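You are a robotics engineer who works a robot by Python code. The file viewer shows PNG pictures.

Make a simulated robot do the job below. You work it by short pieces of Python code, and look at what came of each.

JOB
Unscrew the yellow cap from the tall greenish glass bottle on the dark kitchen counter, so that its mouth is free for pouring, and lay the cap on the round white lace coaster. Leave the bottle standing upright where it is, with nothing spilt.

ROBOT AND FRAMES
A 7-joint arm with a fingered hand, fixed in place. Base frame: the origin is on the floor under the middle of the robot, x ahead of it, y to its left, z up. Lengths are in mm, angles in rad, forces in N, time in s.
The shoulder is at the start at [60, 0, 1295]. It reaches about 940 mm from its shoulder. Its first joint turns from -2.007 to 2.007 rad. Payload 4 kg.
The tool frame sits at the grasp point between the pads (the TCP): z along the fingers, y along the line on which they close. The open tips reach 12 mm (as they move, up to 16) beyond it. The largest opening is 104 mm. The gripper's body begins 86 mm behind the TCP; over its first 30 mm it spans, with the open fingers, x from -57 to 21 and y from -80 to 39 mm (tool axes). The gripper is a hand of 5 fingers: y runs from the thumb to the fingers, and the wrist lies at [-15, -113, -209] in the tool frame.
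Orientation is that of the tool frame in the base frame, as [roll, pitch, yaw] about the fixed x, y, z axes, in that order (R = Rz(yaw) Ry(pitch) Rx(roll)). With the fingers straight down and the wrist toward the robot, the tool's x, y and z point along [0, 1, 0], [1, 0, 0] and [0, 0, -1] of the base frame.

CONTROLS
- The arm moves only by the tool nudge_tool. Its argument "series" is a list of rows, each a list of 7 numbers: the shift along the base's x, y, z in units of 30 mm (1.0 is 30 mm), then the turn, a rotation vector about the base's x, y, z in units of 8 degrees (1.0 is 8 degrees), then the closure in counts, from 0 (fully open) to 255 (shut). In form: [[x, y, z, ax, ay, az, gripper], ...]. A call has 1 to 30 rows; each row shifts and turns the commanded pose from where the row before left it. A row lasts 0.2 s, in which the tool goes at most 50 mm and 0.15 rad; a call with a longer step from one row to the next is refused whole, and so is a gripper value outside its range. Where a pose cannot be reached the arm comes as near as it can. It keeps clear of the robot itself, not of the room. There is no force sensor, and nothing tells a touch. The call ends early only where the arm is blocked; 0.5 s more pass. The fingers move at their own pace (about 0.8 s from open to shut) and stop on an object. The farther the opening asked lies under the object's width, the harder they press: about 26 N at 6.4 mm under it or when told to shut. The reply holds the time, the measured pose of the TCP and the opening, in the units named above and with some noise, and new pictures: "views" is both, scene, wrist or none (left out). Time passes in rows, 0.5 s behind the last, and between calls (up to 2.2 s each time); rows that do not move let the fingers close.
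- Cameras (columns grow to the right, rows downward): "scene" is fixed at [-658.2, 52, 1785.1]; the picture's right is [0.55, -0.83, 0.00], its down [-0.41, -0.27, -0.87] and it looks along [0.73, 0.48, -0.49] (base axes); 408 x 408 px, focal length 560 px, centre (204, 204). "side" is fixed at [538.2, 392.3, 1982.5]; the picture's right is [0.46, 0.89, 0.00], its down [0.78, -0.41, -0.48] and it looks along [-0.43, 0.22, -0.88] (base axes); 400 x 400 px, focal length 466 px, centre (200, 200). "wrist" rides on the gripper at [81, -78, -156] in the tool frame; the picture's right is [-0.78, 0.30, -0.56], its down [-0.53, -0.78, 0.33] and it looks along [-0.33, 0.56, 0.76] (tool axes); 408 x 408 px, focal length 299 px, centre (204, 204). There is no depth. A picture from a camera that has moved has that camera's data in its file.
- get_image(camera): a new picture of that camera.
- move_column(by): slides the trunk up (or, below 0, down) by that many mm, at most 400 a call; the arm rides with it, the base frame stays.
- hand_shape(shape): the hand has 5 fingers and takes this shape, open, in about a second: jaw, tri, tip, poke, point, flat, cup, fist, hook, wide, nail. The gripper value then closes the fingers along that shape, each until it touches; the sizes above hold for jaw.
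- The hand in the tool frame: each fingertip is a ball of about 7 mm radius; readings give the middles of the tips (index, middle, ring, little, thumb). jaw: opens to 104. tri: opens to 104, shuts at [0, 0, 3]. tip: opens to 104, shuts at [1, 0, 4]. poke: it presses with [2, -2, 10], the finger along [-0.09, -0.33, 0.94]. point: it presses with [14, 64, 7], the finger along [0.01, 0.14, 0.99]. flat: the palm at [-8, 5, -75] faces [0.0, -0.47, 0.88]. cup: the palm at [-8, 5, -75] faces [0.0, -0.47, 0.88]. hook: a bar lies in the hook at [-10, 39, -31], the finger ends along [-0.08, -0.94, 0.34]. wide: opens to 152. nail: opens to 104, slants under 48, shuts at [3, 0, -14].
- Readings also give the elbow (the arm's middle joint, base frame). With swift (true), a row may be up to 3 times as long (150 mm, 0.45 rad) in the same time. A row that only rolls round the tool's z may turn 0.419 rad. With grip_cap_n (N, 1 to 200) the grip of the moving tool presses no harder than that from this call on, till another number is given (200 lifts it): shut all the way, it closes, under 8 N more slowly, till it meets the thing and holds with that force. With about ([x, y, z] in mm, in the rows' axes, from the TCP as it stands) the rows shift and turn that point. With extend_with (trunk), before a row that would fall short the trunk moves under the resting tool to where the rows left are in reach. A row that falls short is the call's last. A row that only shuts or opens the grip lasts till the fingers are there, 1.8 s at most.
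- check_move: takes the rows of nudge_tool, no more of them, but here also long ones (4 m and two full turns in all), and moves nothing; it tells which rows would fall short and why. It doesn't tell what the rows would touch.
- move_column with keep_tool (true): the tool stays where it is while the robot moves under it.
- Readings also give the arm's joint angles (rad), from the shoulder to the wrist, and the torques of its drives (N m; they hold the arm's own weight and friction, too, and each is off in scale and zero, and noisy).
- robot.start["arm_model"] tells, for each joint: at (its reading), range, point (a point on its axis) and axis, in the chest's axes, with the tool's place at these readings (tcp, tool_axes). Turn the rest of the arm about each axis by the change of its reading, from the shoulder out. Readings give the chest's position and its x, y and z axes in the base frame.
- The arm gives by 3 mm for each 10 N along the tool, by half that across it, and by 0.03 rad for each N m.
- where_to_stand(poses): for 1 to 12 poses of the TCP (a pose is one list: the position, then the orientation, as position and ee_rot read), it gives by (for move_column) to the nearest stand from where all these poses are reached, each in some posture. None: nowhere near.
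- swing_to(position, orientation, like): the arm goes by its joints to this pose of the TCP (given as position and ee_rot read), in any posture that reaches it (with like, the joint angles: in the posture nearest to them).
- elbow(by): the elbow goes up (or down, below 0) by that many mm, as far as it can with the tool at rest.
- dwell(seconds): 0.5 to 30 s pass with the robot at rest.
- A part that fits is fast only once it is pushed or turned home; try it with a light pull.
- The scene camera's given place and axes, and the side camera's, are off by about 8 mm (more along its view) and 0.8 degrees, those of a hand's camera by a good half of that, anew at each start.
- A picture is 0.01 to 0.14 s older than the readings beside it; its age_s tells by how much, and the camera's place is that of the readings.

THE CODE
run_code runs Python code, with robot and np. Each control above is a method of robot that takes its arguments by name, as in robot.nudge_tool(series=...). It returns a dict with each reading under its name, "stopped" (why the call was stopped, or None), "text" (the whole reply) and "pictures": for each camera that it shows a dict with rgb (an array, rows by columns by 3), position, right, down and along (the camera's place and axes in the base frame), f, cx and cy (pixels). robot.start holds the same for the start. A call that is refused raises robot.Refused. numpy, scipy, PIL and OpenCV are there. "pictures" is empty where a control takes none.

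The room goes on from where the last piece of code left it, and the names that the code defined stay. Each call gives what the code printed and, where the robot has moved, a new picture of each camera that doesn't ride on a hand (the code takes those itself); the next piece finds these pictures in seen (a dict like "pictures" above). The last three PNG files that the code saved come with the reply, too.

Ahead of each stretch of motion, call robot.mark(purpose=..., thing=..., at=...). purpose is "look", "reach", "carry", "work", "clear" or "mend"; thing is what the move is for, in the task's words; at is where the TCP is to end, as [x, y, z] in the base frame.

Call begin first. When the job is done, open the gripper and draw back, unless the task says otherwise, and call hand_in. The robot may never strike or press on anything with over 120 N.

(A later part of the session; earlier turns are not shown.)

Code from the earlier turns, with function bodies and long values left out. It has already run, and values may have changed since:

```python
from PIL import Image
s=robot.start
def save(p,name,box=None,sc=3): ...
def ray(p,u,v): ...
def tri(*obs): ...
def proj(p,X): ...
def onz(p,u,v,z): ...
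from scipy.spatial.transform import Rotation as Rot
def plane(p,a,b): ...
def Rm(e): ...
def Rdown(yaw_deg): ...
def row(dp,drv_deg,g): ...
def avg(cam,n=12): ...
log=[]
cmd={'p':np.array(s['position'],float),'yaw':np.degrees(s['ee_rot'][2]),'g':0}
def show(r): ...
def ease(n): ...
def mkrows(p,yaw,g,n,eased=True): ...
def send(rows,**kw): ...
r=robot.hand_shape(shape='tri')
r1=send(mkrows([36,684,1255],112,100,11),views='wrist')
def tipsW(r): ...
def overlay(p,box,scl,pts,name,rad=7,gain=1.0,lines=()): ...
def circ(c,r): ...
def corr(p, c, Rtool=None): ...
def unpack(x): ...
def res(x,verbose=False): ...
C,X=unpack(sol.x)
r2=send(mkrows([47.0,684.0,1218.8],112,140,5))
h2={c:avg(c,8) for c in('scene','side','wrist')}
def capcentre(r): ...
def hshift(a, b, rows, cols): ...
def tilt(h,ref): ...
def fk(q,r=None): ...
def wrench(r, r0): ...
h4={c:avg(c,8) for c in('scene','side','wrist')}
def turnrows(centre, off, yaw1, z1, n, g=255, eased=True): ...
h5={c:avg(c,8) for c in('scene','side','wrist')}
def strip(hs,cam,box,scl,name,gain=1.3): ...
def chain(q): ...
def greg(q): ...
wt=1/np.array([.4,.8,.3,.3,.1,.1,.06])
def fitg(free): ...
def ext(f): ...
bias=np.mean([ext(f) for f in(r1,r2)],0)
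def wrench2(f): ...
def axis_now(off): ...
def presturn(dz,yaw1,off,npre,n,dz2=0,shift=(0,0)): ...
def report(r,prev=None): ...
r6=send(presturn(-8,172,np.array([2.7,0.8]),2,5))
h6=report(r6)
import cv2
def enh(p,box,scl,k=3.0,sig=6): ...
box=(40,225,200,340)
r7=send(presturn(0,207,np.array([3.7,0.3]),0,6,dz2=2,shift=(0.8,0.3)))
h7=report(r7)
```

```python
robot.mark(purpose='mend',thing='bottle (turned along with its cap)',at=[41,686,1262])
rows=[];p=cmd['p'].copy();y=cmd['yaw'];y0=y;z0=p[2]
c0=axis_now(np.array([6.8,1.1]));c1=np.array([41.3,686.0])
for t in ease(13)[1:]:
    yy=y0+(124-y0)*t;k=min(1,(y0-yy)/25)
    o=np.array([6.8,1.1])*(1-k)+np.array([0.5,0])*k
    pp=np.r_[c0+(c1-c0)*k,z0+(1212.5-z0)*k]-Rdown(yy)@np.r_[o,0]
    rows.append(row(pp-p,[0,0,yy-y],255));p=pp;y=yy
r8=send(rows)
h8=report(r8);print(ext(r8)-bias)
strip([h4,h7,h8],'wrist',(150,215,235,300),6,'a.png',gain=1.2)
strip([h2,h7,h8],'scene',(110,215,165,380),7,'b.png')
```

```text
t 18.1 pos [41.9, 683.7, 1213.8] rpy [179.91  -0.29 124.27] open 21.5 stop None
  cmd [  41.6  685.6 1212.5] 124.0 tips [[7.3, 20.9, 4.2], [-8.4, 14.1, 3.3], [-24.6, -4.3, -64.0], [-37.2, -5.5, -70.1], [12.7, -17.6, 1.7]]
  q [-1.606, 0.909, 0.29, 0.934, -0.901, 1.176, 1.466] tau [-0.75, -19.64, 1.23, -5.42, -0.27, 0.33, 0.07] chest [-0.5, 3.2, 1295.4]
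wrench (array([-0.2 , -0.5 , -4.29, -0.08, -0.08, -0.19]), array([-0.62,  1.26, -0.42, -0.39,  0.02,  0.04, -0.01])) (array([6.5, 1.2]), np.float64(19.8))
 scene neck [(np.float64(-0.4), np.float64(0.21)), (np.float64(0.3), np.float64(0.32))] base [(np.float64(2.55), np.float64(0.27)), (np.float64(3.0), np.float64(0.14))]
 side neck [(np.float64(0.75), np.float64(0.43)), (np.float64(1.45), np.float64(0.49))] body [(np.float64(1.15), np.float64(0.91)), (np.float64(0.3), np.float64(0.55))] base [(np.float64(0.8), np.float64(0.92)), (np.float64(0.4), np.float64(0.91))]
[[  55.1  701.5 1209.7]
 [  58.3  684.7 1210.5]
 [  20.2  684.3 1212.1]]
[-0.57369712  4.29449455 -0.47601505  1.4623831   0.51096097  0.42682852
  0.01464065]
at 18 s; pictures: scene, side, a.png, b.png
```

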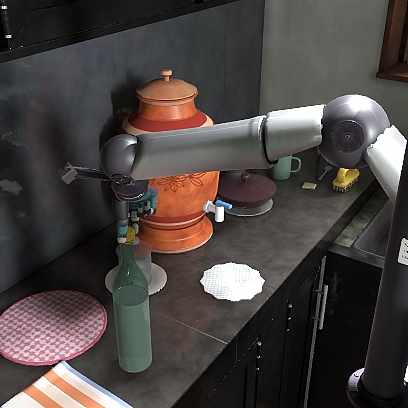

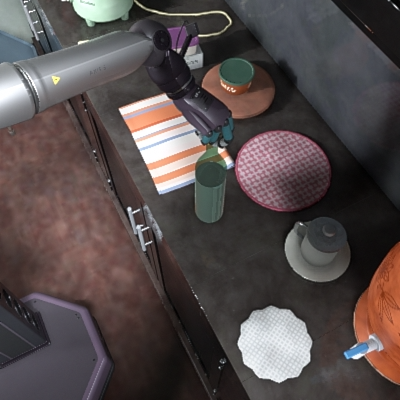

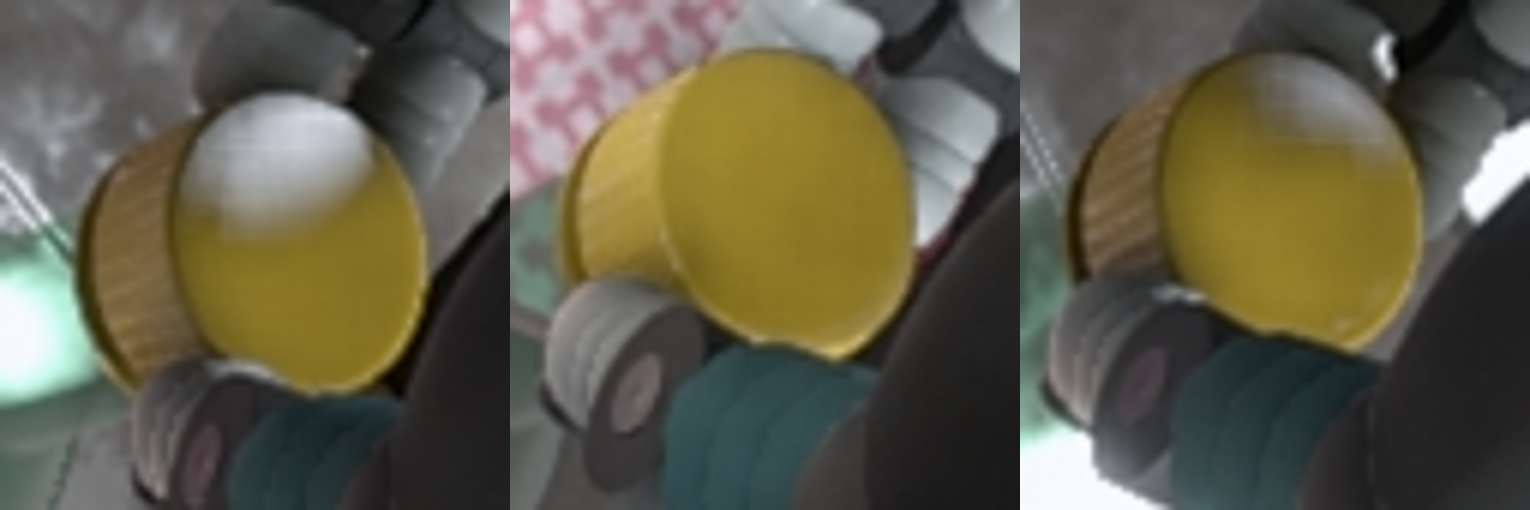

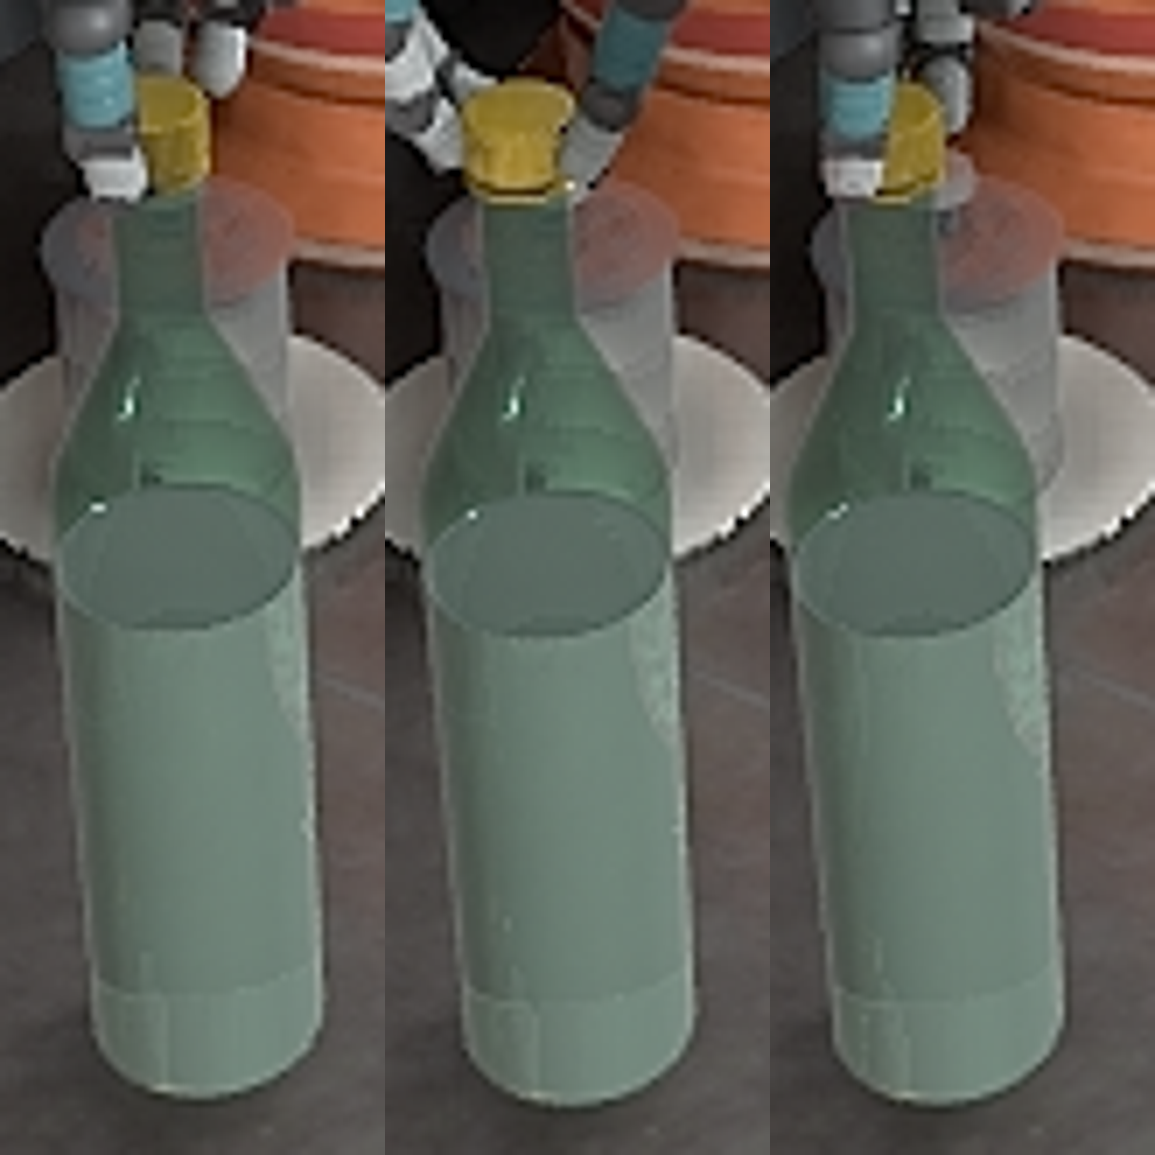

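```python
robot.mark(purpose='clear',thing='yellow cap',at=[41,686,1265])
rows=[row([0,0,1.5],[0,0,0],180),row([0,0,0],[0,0,0],140),row([0,0,0],[0,0,0],110)]
bak=dict(cmd);cmd['p']=cmd['p']+[0,0,1.5];cmd['g']=110
rows+=mkrows([41,686,1268],130,40,4);cmd.update(bak)
r9=send(rows)
robot.mark(purpose='reach',thing='yellow cap (palm on its top)',at=[55,712,1165])
r10=robot.hand_shape(shape='flat');show(r10);cmd['g']=0
h10={c:avg(c,8) for c in('scene','side','wrist')}
save(h10['wrist'],'a.png',sc=3);save(h10['scene'],'b.png',(40,110,220,390),5);save(h10['side'],'c.png',(120,40,300,240),5)
```

```text
t 21.3 pos [40.9, 683.2, 1267.9] rpy [ 1.7991e+02 -6.0000e-02  1.2972e+02] open 87.1 stop None
  cmd [  41.  686. 1268.] 130.0 tips [[7.9, 50.5, 4.7], [-9.3, 51.2, 4.3], [-25.7, -6.6, -55.3], [-37.2, -7.9, -62.1], [-0.6, -52.0, 3.5]]
  q [-1.583, 0.843, 0.325, 0.902, -0.871, 1.201, 1.312] tau [-1.1, -22.65, 2.06, -7.32, -0.83, -0.23, 0.08] chest [-0.4, 3.6, 1295.3]
t 22.2 pos [40.4, 683.3, 1266.5] rpy [ 1.7991e+02 -6.0000e-02  1.2972e+02] open 96.0 stop None
  cmd [  41.  686. 1268.] 130.0 tips [[12.2, 92.8, -21.4], [-10.1, 101.3, -15.2], [-32.0, 88.6, -16.1], [-54.7, 67.9, -29.4], [46.8, 53.5, -45.2]]
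  q [-1.585, 0.845, 0.325, 0.902, -0.873, 1.201, 1.314] tau [-0.47, -23.92, 1.58, -7.2, -1.02, -0.23, 0.03] chest [-0.3, 3.7, 1295.3]
at 22 s; pictures: scene, side, a.png, b.png, c.png
```

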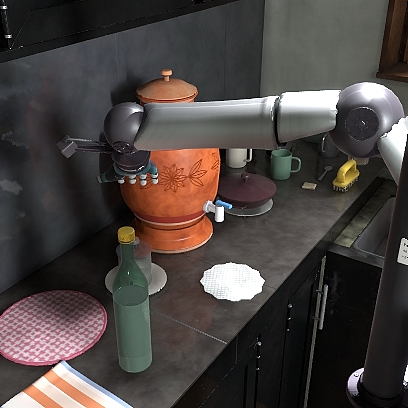

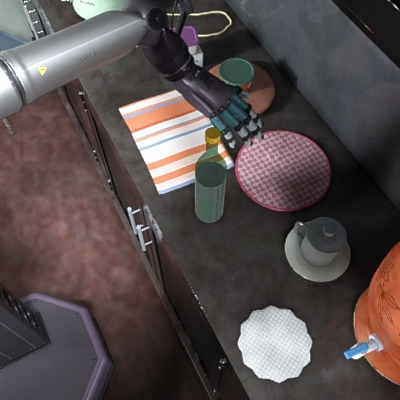

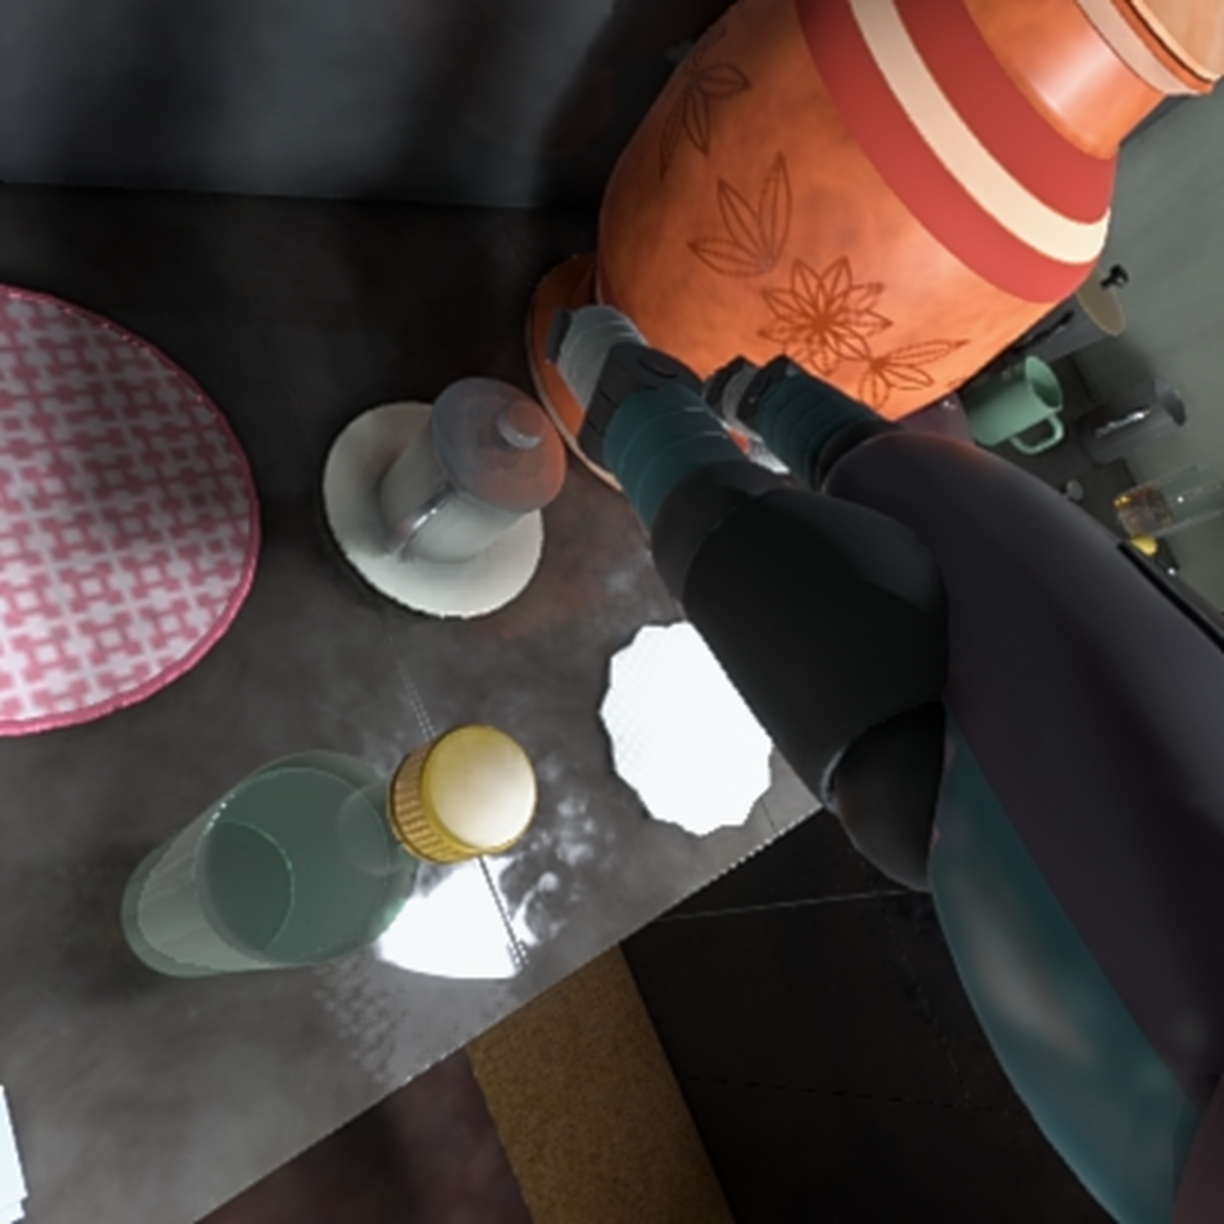

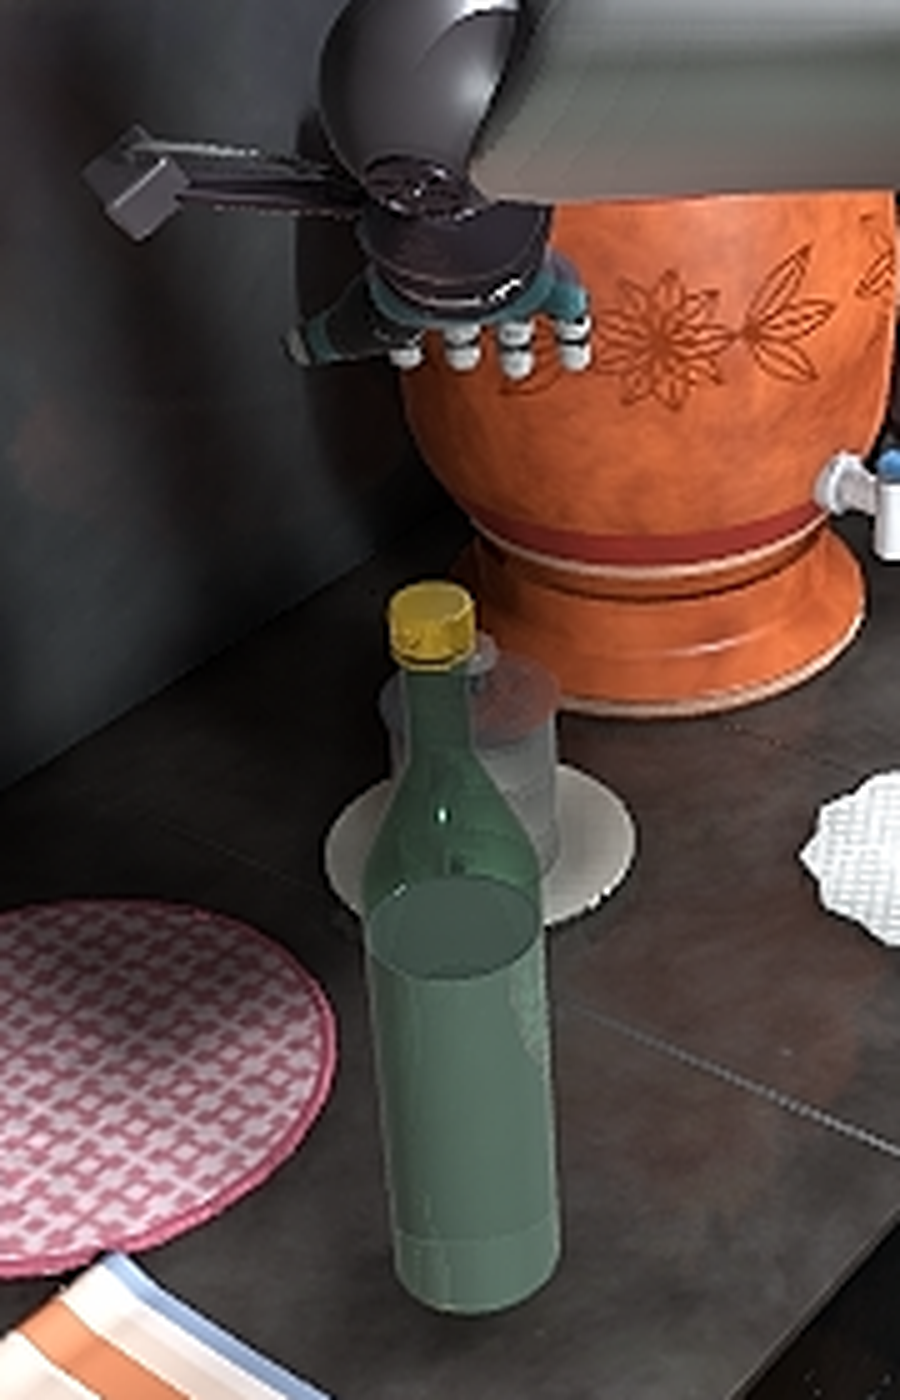

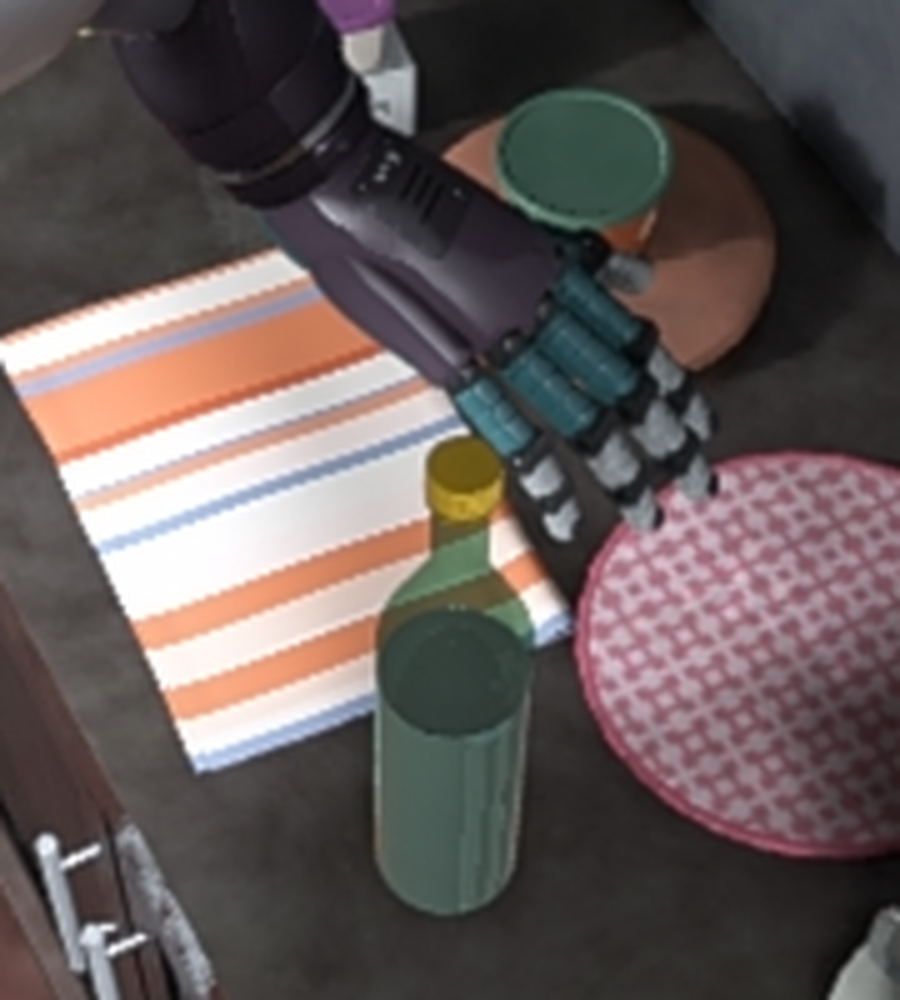

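```python
from scipy.optimize import nnls
Wc=corr(h10['wrist'],C[2]);Sc=corr(h10['scene'],C[0]);Dc=corr(h10['side'],C[1])
cp2,e=tri((Wc,481/3,788/3),(Sc,40+431/5,110+603/5),(Dc,120+465/5,40+465/5));print(cp2,e)
nT=np.array([0,-0.47,0.88]);nT/=np.linalg.norm(nT);fT=np.array([0,nT[2],-nT[1]]);xT=np.array([1.,0,0]);palm0=np.array([-8,5,-75.])
def toW(r,P): return np.array(r['position'])+np.array(P)@Rm(r['ee_rot']).T
t=np.linspace(0,2*np.pi,49)
def pc(dx,df,dn=0,rr=15.7): return palm0+dn*nT+np.outer(dx+rr*np.cos(t),xT)+np.outer(df+rr*np.sin(t),fT)
Ls=[toW(r10,pc(-10,0)),toW(r10,pc(0,0,0,1)),circ(cp2,15.7)]
overlay(Wc,(100,80,408,408),4,tipsW(r10),'a.png',gain=2.0,lines=Ls)
overlay(Dc,(150,55,280,160),10,tipsW(r10),'b.png',gain=1.6,lines=Ls)
overlay(Sc,(85,140,175,250),10,tipsW(r10),'c.png',gain=1.8,lines=Ls)
# compliance fit
mg=fitg([s,r,r1,r2,r9,r10]);bias=np.mean([ext(f) for f in(r1,r2,r9,r10)],0)
A=[];B=[];E=[]
for c,f in log:
    e=np.r_[np.array(f['position'])-c['p'],Rot.from_matrix(Rm(f['ee_rot'])@(Rot.from_euler('z',c['yaw']-np.degrees(s['ee_rot'][2]),degrees=True).as_matrix()@Rm(s['ee_rot'])).T).as_rotvec()]
    J=fk(f['joint angles'])[2];te=ext(f)-bias
    print(e[:3].round(1),np.degrees(e[3:]).round(2),te.round(2),f['chest position'],f['chest axes'][2])
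    sw=np.array([1/0.8]*3+[1/0.003]*3);M=-J*te[None,:];M[:3]*=1000
    A.append(np.c_[M,np.eye(6),-np.eye(6)]*sw[:,None]);B.append(e*sw)
xx,rn=nnls(np.vstack(A),np.concatenate(B));comp=xx[:7];print('K',(1/np.maximum(comp,1e-5)).round(),'offset',(xx[7:13]-xx[13:]).round(4),rn)
```

```text
[  39.3  690.2 1222.3] [np.float64(0.4), np.float64(0.4), np.float64(0.2)]
[-0.4 -0.7 -0.3] [ 0.01  0.13 -0.33] [ 0.12  0.13  0.07  0.24  0.13  0.03 -0.01] [-0.7, 3.4, 1294.5] [-0.0003, 0.0029, 1.0]
[ 0.1 -1.9  1.3] [-0.09  0.21 -0.33] [ 0.49 -0.09 -0.06 -0.04  0.04 -0.02  0.02] [-0.7, 3.5, 1294.5] [-0.0003, 0.0029, 1.0]
[-0.4 -2.8  0.9] [-0.12  0.14 -0.22] [ 0.54 -0.72 -0.35 -0.02 -0.21  0.17 -0.04] [-0.8, 3.6, 1294.5] [-0.0004, 0.003, 1.0]
[-0.7 -2.1  6.6] [ 0.4   0.09 -0.22] [ 0.42  8.13  0.17  3.02  1.14  0.29 -0.19] [-1.1, 2.6, 1295.3] [-0.0004, 0.0021, 1.0]
[0.7 1.  9.6] [ 0.5   0.01 -0.72] [-0.28 10.57 -0.29  5.84  1.28  0.83 -0.48] [0.1, 1.3, 1294.7] [-0.0002, 0.0016, 1.0]
[ 3.   0.6 13.3] [ 1.1   0.3  -0.57] [-1.23 16.5  -2.26  8.77  1.12  2.15 -0.45] [0.0, 1.8, 1294.6] [0.0004, 0.0009, 1.0]
[-1.2 -0.2 11.9] [ 0.85  0.49 -0.67] [ 1.03 12.5  -6.17  4.44 -0.77  2.15 -0.5 ] [-0.2, 2.0, 1295.1] [0.0002, 0.0012, 1.0]
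[ 0.3 -1.9  1.3] [0.4  0.12 0.27] [-0.27  4.33 -0.48  1.57  0.59  0.43  0.01] [-0.5, 3.2, 1295.4] [-0.0003, 0.0025, 1.0]
[-0.1 -2.8 -0.1] [ 0.21  0.01 -0.28] [-0.62  0.6   0.24 -0.16  0.01 -0.    0.02] [-0.4, 3.6, 1295.3] [-0.0002, 0.0028, 1.0]
K [8.790e+02 1.154e+03 8.780e+02 1.076e+03 1.089e+03 1.000e+05 7.800e+01] offset [ 2.5770e-01 -2.3859e+00  4.3970e-01 -1.3000e-03  2.0000e-03 -3.9000e-03] 7.982897621320201
at 22 s; pictures: a.png, b.png, c.png
```

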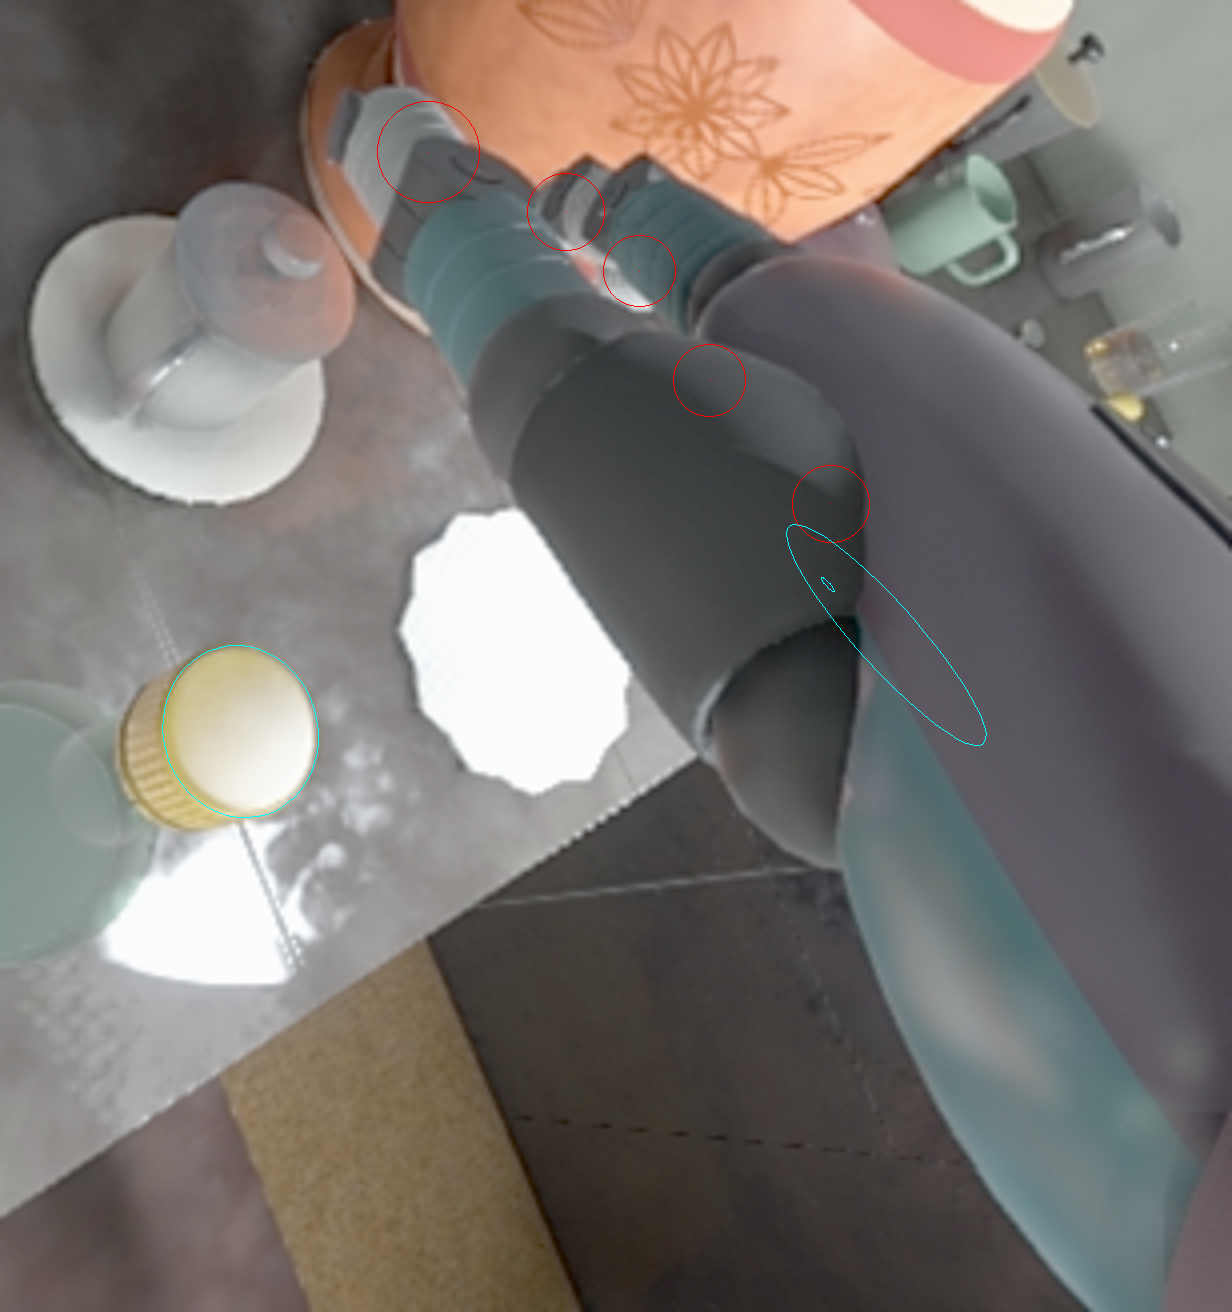

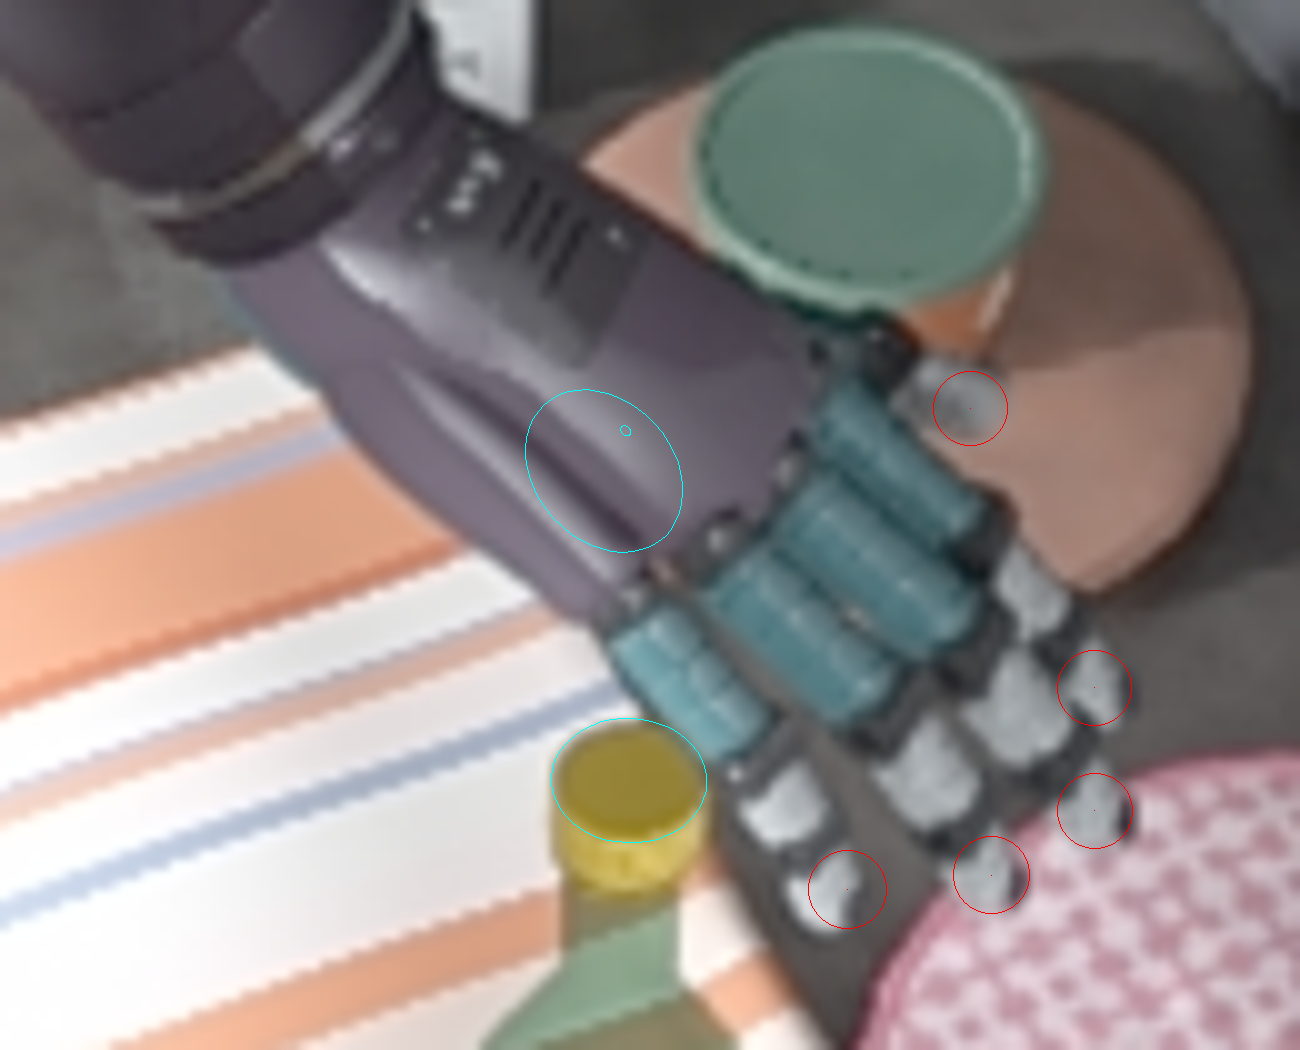

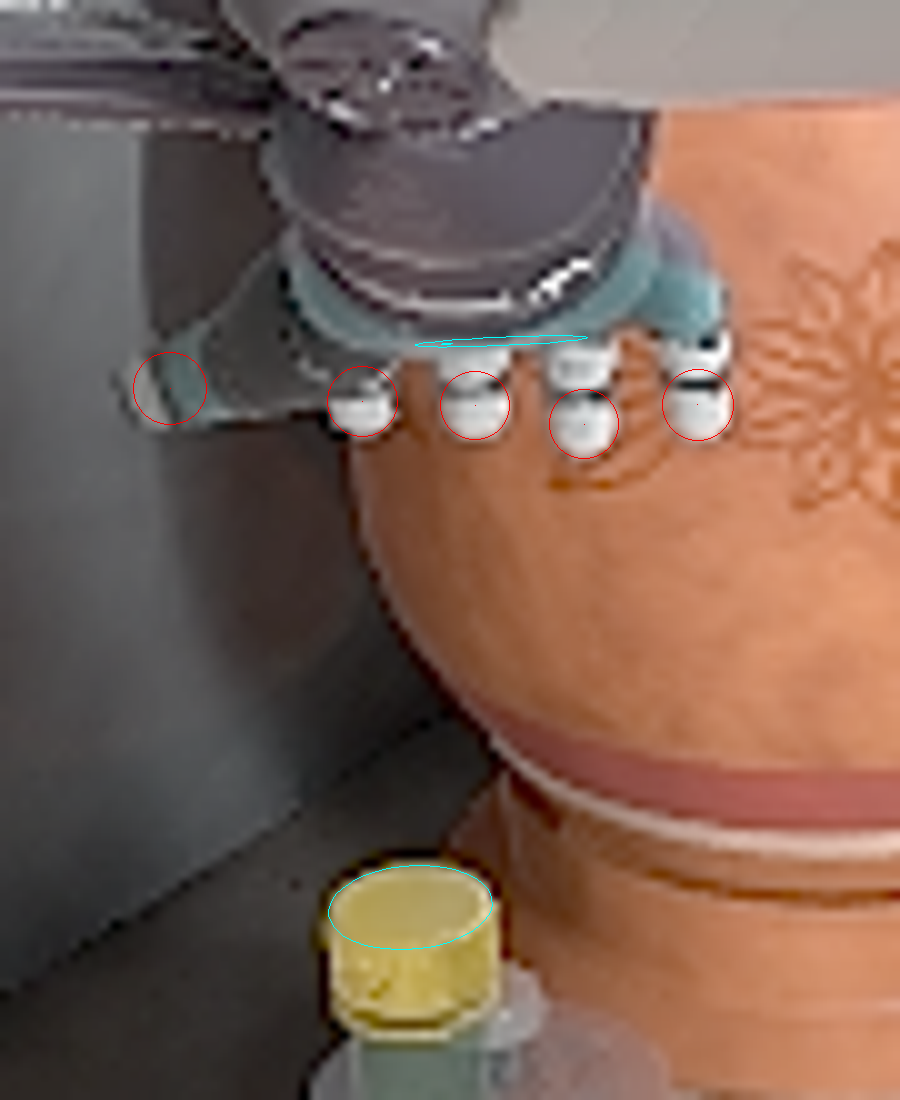

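```python
from scipy.spatial.transform import Slerp
G={'p':cmd['p'].copy(),'R':Rot.from_euler('z',cmd['yaw']-np.degrees(s['ee_rot'][2]),degrees=True).as_matrix()@Rm(s['ee_rot']),'g':0}
def rows_from(poses):
    rows=[];p,R=G['p'],G['R']
    for pp,RR,g in poses:
        rows.append([float(v) for v in row(pp-p,np.degrees(Rot.from_matrix(RR@R.T).as_rotvec()),0)[:6]]+[int(round(g))]);p,R=pp,RR
    return rows
glog=[]
def go(poses,**kw):
    r=robot.nudge_tool(series=rows_from(poses),**kw)
    G['p'],G['R'],G['g']=np.array(poses[-1][0]),poses[-1][1],poses[-1][2];glog.append((dict(G),r))
    e=np.array(r['position'])-G['p'];er=np.degrees(Rot.from_matrix(Rm(r['ee_rot'])@G['R'].T).as_rotvec())
    print('t',r['clock'],'pos',r['position'],'rpy',np.degrees(r['ee_rot']).round(2),'open',r['opening'],'stop',r['stopped'],'meas-cmd',e.round(1),er.round(2))
    print('  tips',r['fingertips']);print('  q',r['joint angles'],'tau',r['joint torques'],'ext',(ext(r)-bias).round(2),'chest',r['chest position'],'elbow',r['elbow'])
    return r
def seg(P1,R1,g1,n,pt=np.zeros(3),frm=None,eased=True,rot_lead=1.0):
    # the tool point pt goes straight to P1 while the tool turns to R1
    p0,R0,g0=frm if frm is not None else (G['p'],G['R'],G['g'])
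    P0=p0+R0@pt;sl=Slerp([0,1],Rot.from_matrix([R0,R1]));out=[]
    for t in (ease(n) if eased else np.linspace(0,1,n+1))[1:]:
        R=sl(float(np.clip(t*rot_lead,0,1))).as_matrix();out.append((P0+(np.array(P1)-P0)*t-R@pt,R,g0+(g1-g0)*t))
    return out
alpha=np.arctan2(0.47,0.88)
def Rpalm(yaw): return Rdown(yaw)@Rot.from_rotvec([-alpha,0,0]).as_matrix()
print(Rpalm(130)@nT)
PC=palm0-10*xT-2*fT
poses=seg(cp2+[-0.2,2.2,8],Rpalm(130),0,8,pt=PC,rot_lead=1.15)
tw=seg(cp2+[0,0,-40],Rpalm(130),0,2,pt=PC,frm=poses[-1]);tw+=seg(cp2+[0,0,-40],Rpalm(180),0,8,pt=PC,frm=tw[-1])
print(robot.check_move(series=rows_from(poses+tw))['text'])
print(poses[-1][0])
```

```text
[ 1.03425000e-17  3.12010694e-17 -1.00000000e+00]
every row is in reach
fingertips at the last pose, as now bent (base frame): [[10.0, 793.0, 1176.0], [32.0, 804.0, 1175.0], [54.0, 792.0, 1170.0], [77.0, 767.0, 1171.0], [-24.0, 746.0, 1180.0]]
[  52.75011582  727.35113836 1161.78880908]
at 22 s; pictures: scene, side
```

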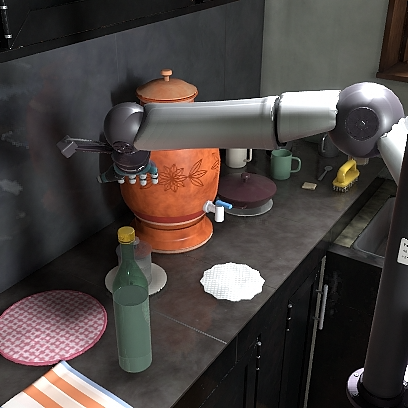

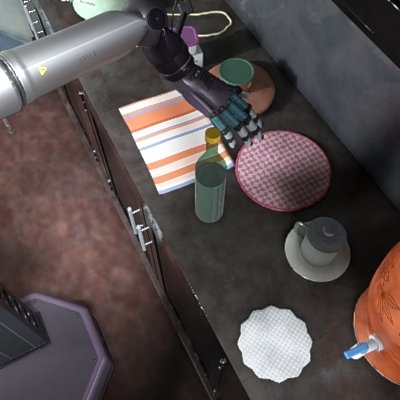

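```python
robot.mark(purpose='reach',thing='yellow cap (palm on its top)',at=[53,727,1160])
r11=go(poses)
def palminfo(r):
    R=Rm(r['ee_rot']);P=toW(r,PC);n=R@nT
    print('  palm point',P.round(1),'normal tilt deg',np.degrees(n[:2]).round(2),'az',round(np.degrees(np.arctan2(*(R@xT)[1::-1])),2));return P,n
palminfo(r11)
h11={c:avg(c,8) for c in('scene','side','wrist')}
Ls=[toW(r11,pc(-10,-2)),circ(cp2,15.7)]
overlay(corr(h11['wrist'],C[2]),(0,80,408,408),3,tipsW(r11),'a.png',gain=2.0,lines=Ls)
overlay(corr(h11['scene'],C[0]),(70,170,190,280),9,tipsW(r11),'b.png',gain=1.8,lines=Ls)
overlay(corr(h11['side'],C[1]),(150,85,280,200),8,tipsW(r11),'c.png',gain=1.6,lines=Ls)
```

```text
t 24.4 pos [53.5, 724.6, 1161.3] rpy [1.5189e+02 6.0000e-02 1.2983e+02] open 0.2 stop None meas-cmd [ 0.7 -2.8 -0.5] [-0.04 -0.04 -0.17]
  tips [[11.7, 95.7, -24.1], [-10.0, 105.9, -19.1], [-32.3, 97.9, -23.8], [-54.4, 74.8, -36.3], [41.0, 55.9, -47.8]]
  q [-1.784, 1.033, 0.075, 1.079, -1.438, 1.021, 1.962] tau [-0.67, -23.97, -0.3, -6.38, -1.17, 0.48, 0.04] ext [-0.19  1.01 -0.64  0.23 -0.03 -0.04 -0.02] chest [-0.3, 3.8, 1294.9] elbow [-4.5, 294.0, 1474.9]
  palm point [  39.7  689.7 1229.8] normal tilt deg [ 0.04 -0.04] az 129.83
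at 24 s; pictures: scene, side, a.png, b.png, c.png
```

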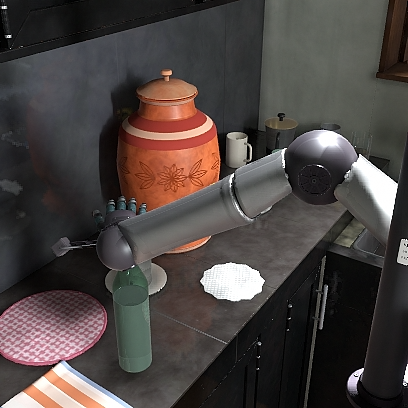

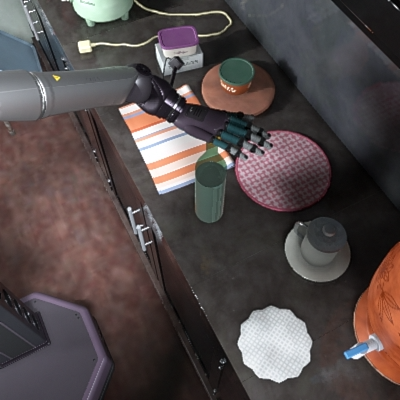

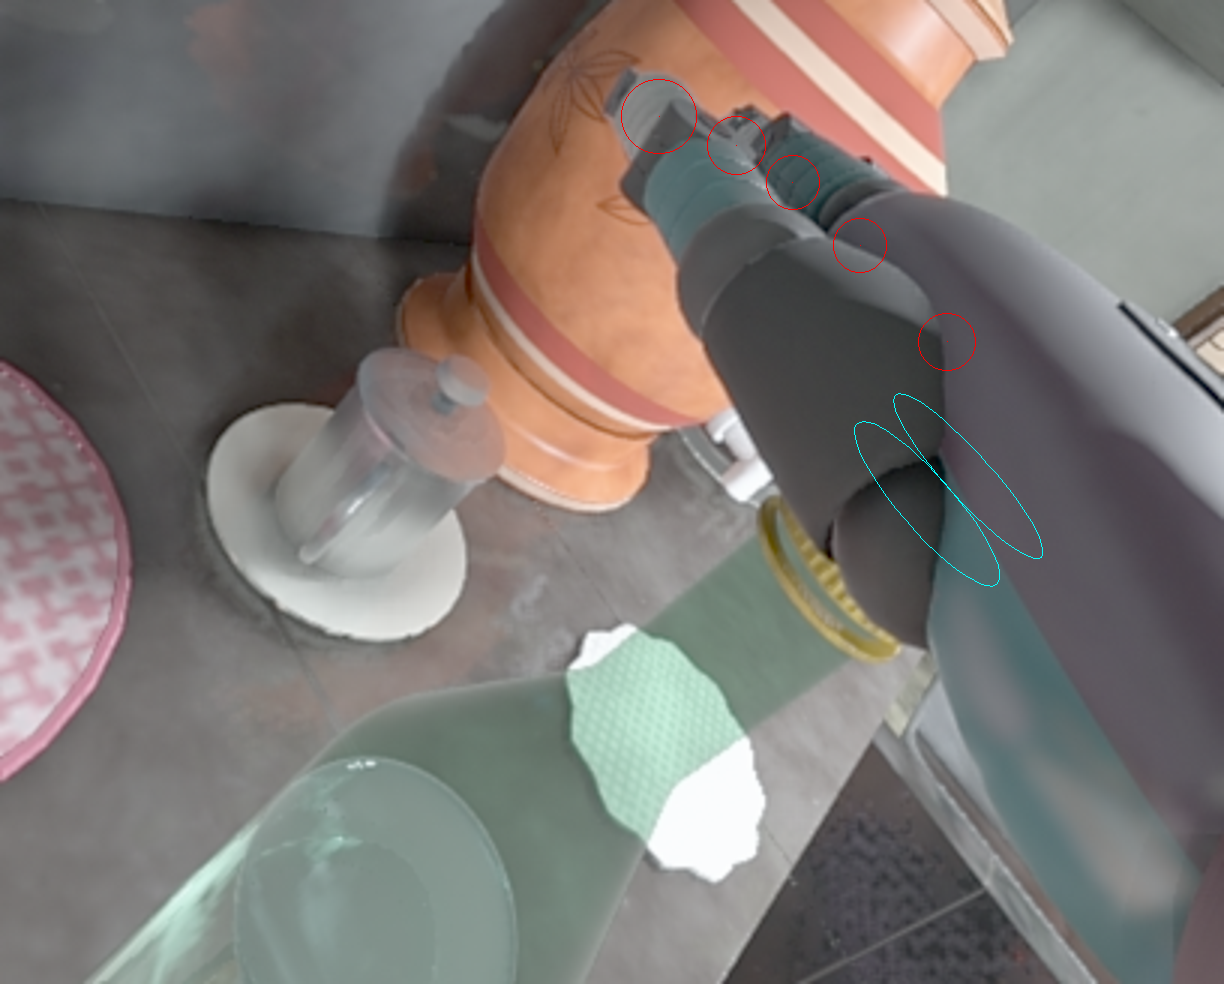

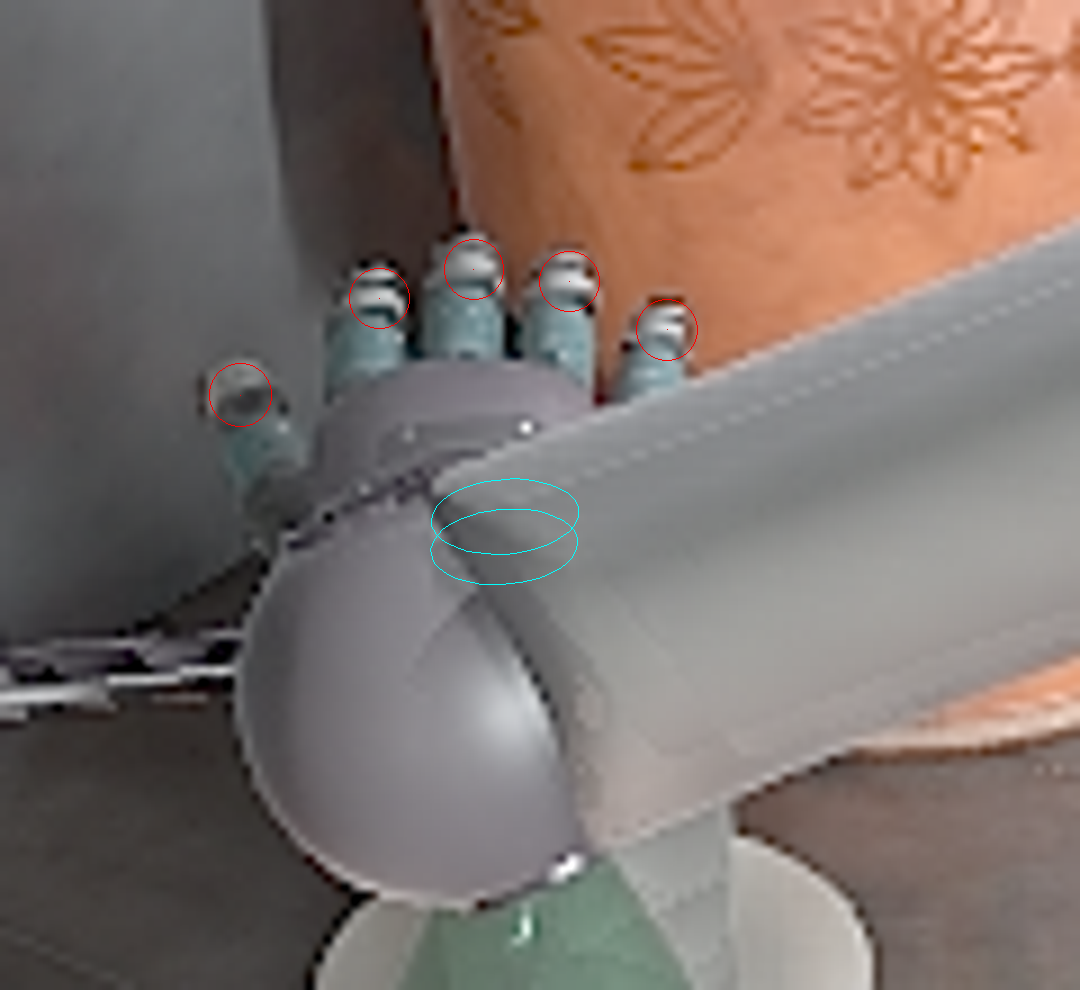

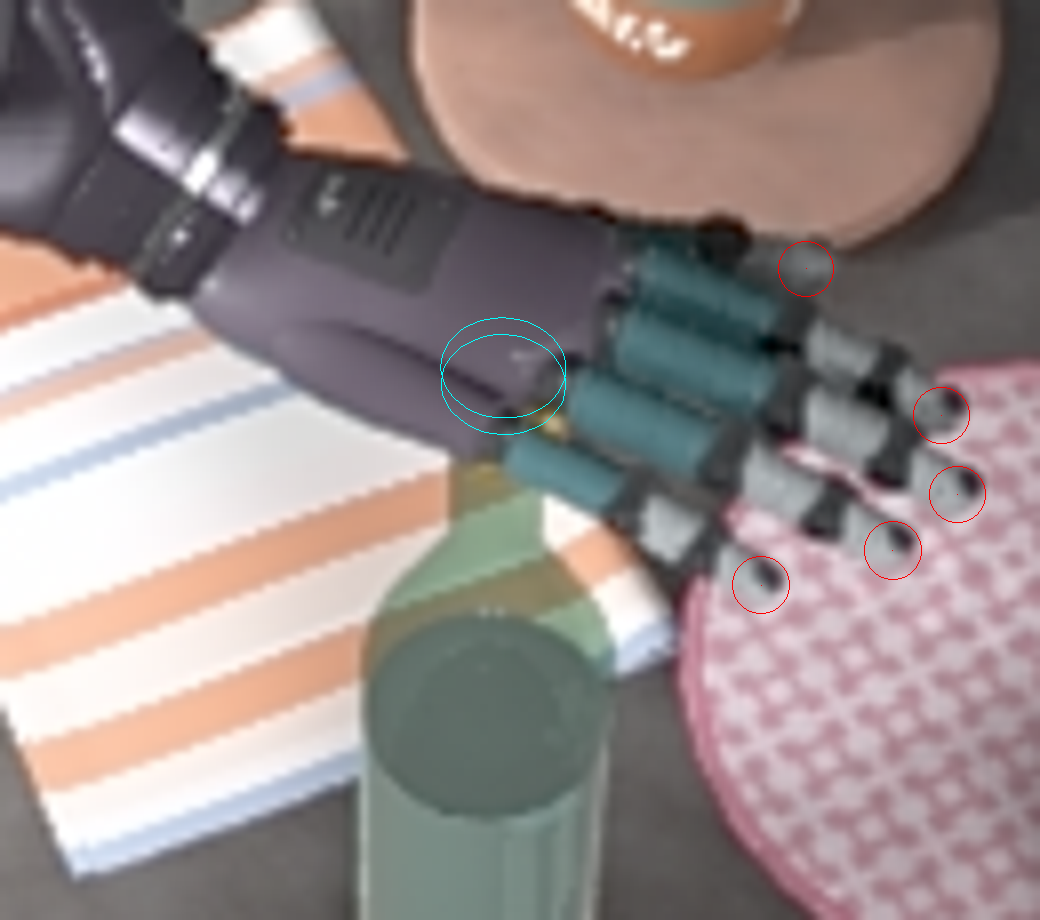

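```python
PC=palm0-10*xT-4*fT
Kj=np.array([900,1150,900,1050,400,400,80.])
def Jat(r,pt):
    pts,ax,tcp,Rt=chain(r['joint angles']);P=tcp+Rt@pt
    return np.array([np.r_[np.cross(ax[i],P-pts[i])/1000,ax[i]] for i in range(7)]).T
def defl(r,Fz,K=None):
    J=Jat(r,PC);d=J@np.diag(1/(Kj if K is None else K))@J.T@np.array([0,0,Fz,0,0,0]);return d[:3]*1000,d[3:]
d,a=defl(r11,20);print('predicted give',d.round(1),np.degrees(a).round(2));print(Jat(r11,PC).round(3))
b11=ext(r11)
def wrenchP(f,b=None):
    J=Jat(f,PC);dt=ext(f)-(bias if b is None else b)
    Fz=abs(dt[1]/J[2,1]);sg=np.sqrt((1/wt)**2+(0.06*np.abs(dt))**2)
    A=J.T/sg[:,None];pr=np.diag([1/3,1/3,1/300,1/(.05+.008*Fz),1/(.05+.008*Fz),1/2])
    w=np.linalg.lstsq(np.r_[A,pr],np.r_[dt/sg,np.zeros(6)],rcond=None)[0]
    print('  wrench',w.round(2),'res',(dt-J.T@w).round(2),'Fz by j2',round(Fz,1));return w
free_off=np.array([0.5,-2.7,-0.3]);free_rot=np.radians([-0.04,-0.04,-0.17])
def palmcmd(Pm,yaw,d,a):
    # command that should put the loaded palm point at Pm, level
    return Pm-free_off-d, Rot.from_rotvec(-a-free_rot).as_matrix()@Rpalm(yaw)
robot.mark(purpose='work',thing='yellow cap (press and twist with the palm)',at=[54,727,1154])
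P1,R1=palmcmd(cp2,130,np.zeros(3),np.zeros(3));poses=seg(P1,R1,0,2,pt=PC,eased=False)
P1,R1=palmcmd(cp2,130,d,a);poses+=seg(P1,R1,0,3,pt=PC,frm=poses[-1],eased=False)
r12=go(poses);palminfo(r12);wrenchP(r12)
h12={c:avg(c,8) for c in('scene','side','wrist')}
def tilt2(h,ref):
    print(' scene body',hshift(ref['scene'],h['scene'],(306,322),[(111,118),(146,153)]),'base',hshift(ref['scene'],h['scene'],(345,362),[(115,122),(148,155)]))
    print(' side neck',hshift(ref['side'],h['side'],(147,153),[(203,210),(214,221)]),'body',hshift(ref['side'],h['side'],(168,180),[(192,199),(223,230)]),'base',hshift(ref['side'],h['side'],(201,213),[(192,199),(220,227)]))
tilt2(h12,h11)
Ls=[toW(r12,pc(-10,-4)),circ(cp2,15.7),circ(cp2-[0,0,18.5],15.7),circ([*cp2[:2],1066.3],33.5)]
overlay(corr(h12['wrist'],C[2]),(0,80,408,408),3,tipsW(r12),'a.png',gain=2.0,lines=Ls)
strip([h11,h12],'wrist',(230,215,340,315),7,'b.png',gain=1.6)
```

```text
predicted give [ 0.9  2.6 11.8] [ 1.12 -0.3  -0.04]
[[ 0.684  0.013 -0.403  0.035  0.001  0.12   0.007]
 [ 0.022 -0.06  -0.022 -0.23  -0.081 -0.111 -0.01 ]
 [-0.    -0.674 -0.106 -0.367 -0.13   0.063 -0.003]
 [-0.    -0.977 -0.182 -0.966 -0.246 -0.054  0.697]
 [ 0.002 -0.211  0.839 -0.249  0.823 -0.539  0.583]
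 [-1.    -0.     0.514  0.064 -0.512 -0.841 -0.418]]
t 25.6 pos [52.6, 723.6, 1148.8] rpy [152.52   0.4  130.06] open 0.2 stop None meas-cmd [ 0.1 -1.7  7.2] [ 0.37 -0.12 -0.15]
  tips [[11.7, 95.7, -24.1], [-10.0, 105.9, -19.1], [-32.3, 97.9, -23.8], [-54.4, 74.8, -36.3], [41.0, 55.9, -47.8]]
  q [-1.782, 1.056, 0.077, 1.068, -1.435, 1.011, 1.96] tau [-0.43, -15.34, 2.44, -2.23, 0.82, -0.12, 0.04] ext [ 0.05  9.84  2.09  4.34  1.94 -0.64 -0.02] chest [0.1, 3.7, 1294.4] elbow [-6.3, 297.5, 1468.3]
  palm point [  37.7  688.2 1217.8] normal tilt deg [-0.22 -0.71] az 130.06
  wrench [ -0.99   0.58 -13.22  -0.2   -0.04  -0.37] res [ 0.34  0.76  0.49 -0.5   0.08  0.04 -0.04] Fz by j2 14.6
 scene body [(np.float64(-0.0), np.float64(0.98)), (np.float64(-0.0), np.float64(0.98))] base [(np.float64(-0.0), np.float64(0.99)), (np.float64(-0.0), np.float64(1.0))]
 side neck [(np.float64(-0.05), np.float64(1.0)), (np.float64(-0.1), np.float64(0.64))] body [(np.float64(-0.0), np.float64(1.0)), (np.float64(-0.05), np.float64(0.99))] base [(np.float64(-0.0), np.float64(1.0)), (np.float64(-0.0), np.float64(0.99))]
at 26 s; pictures: scene, side, a.png, b.png
```

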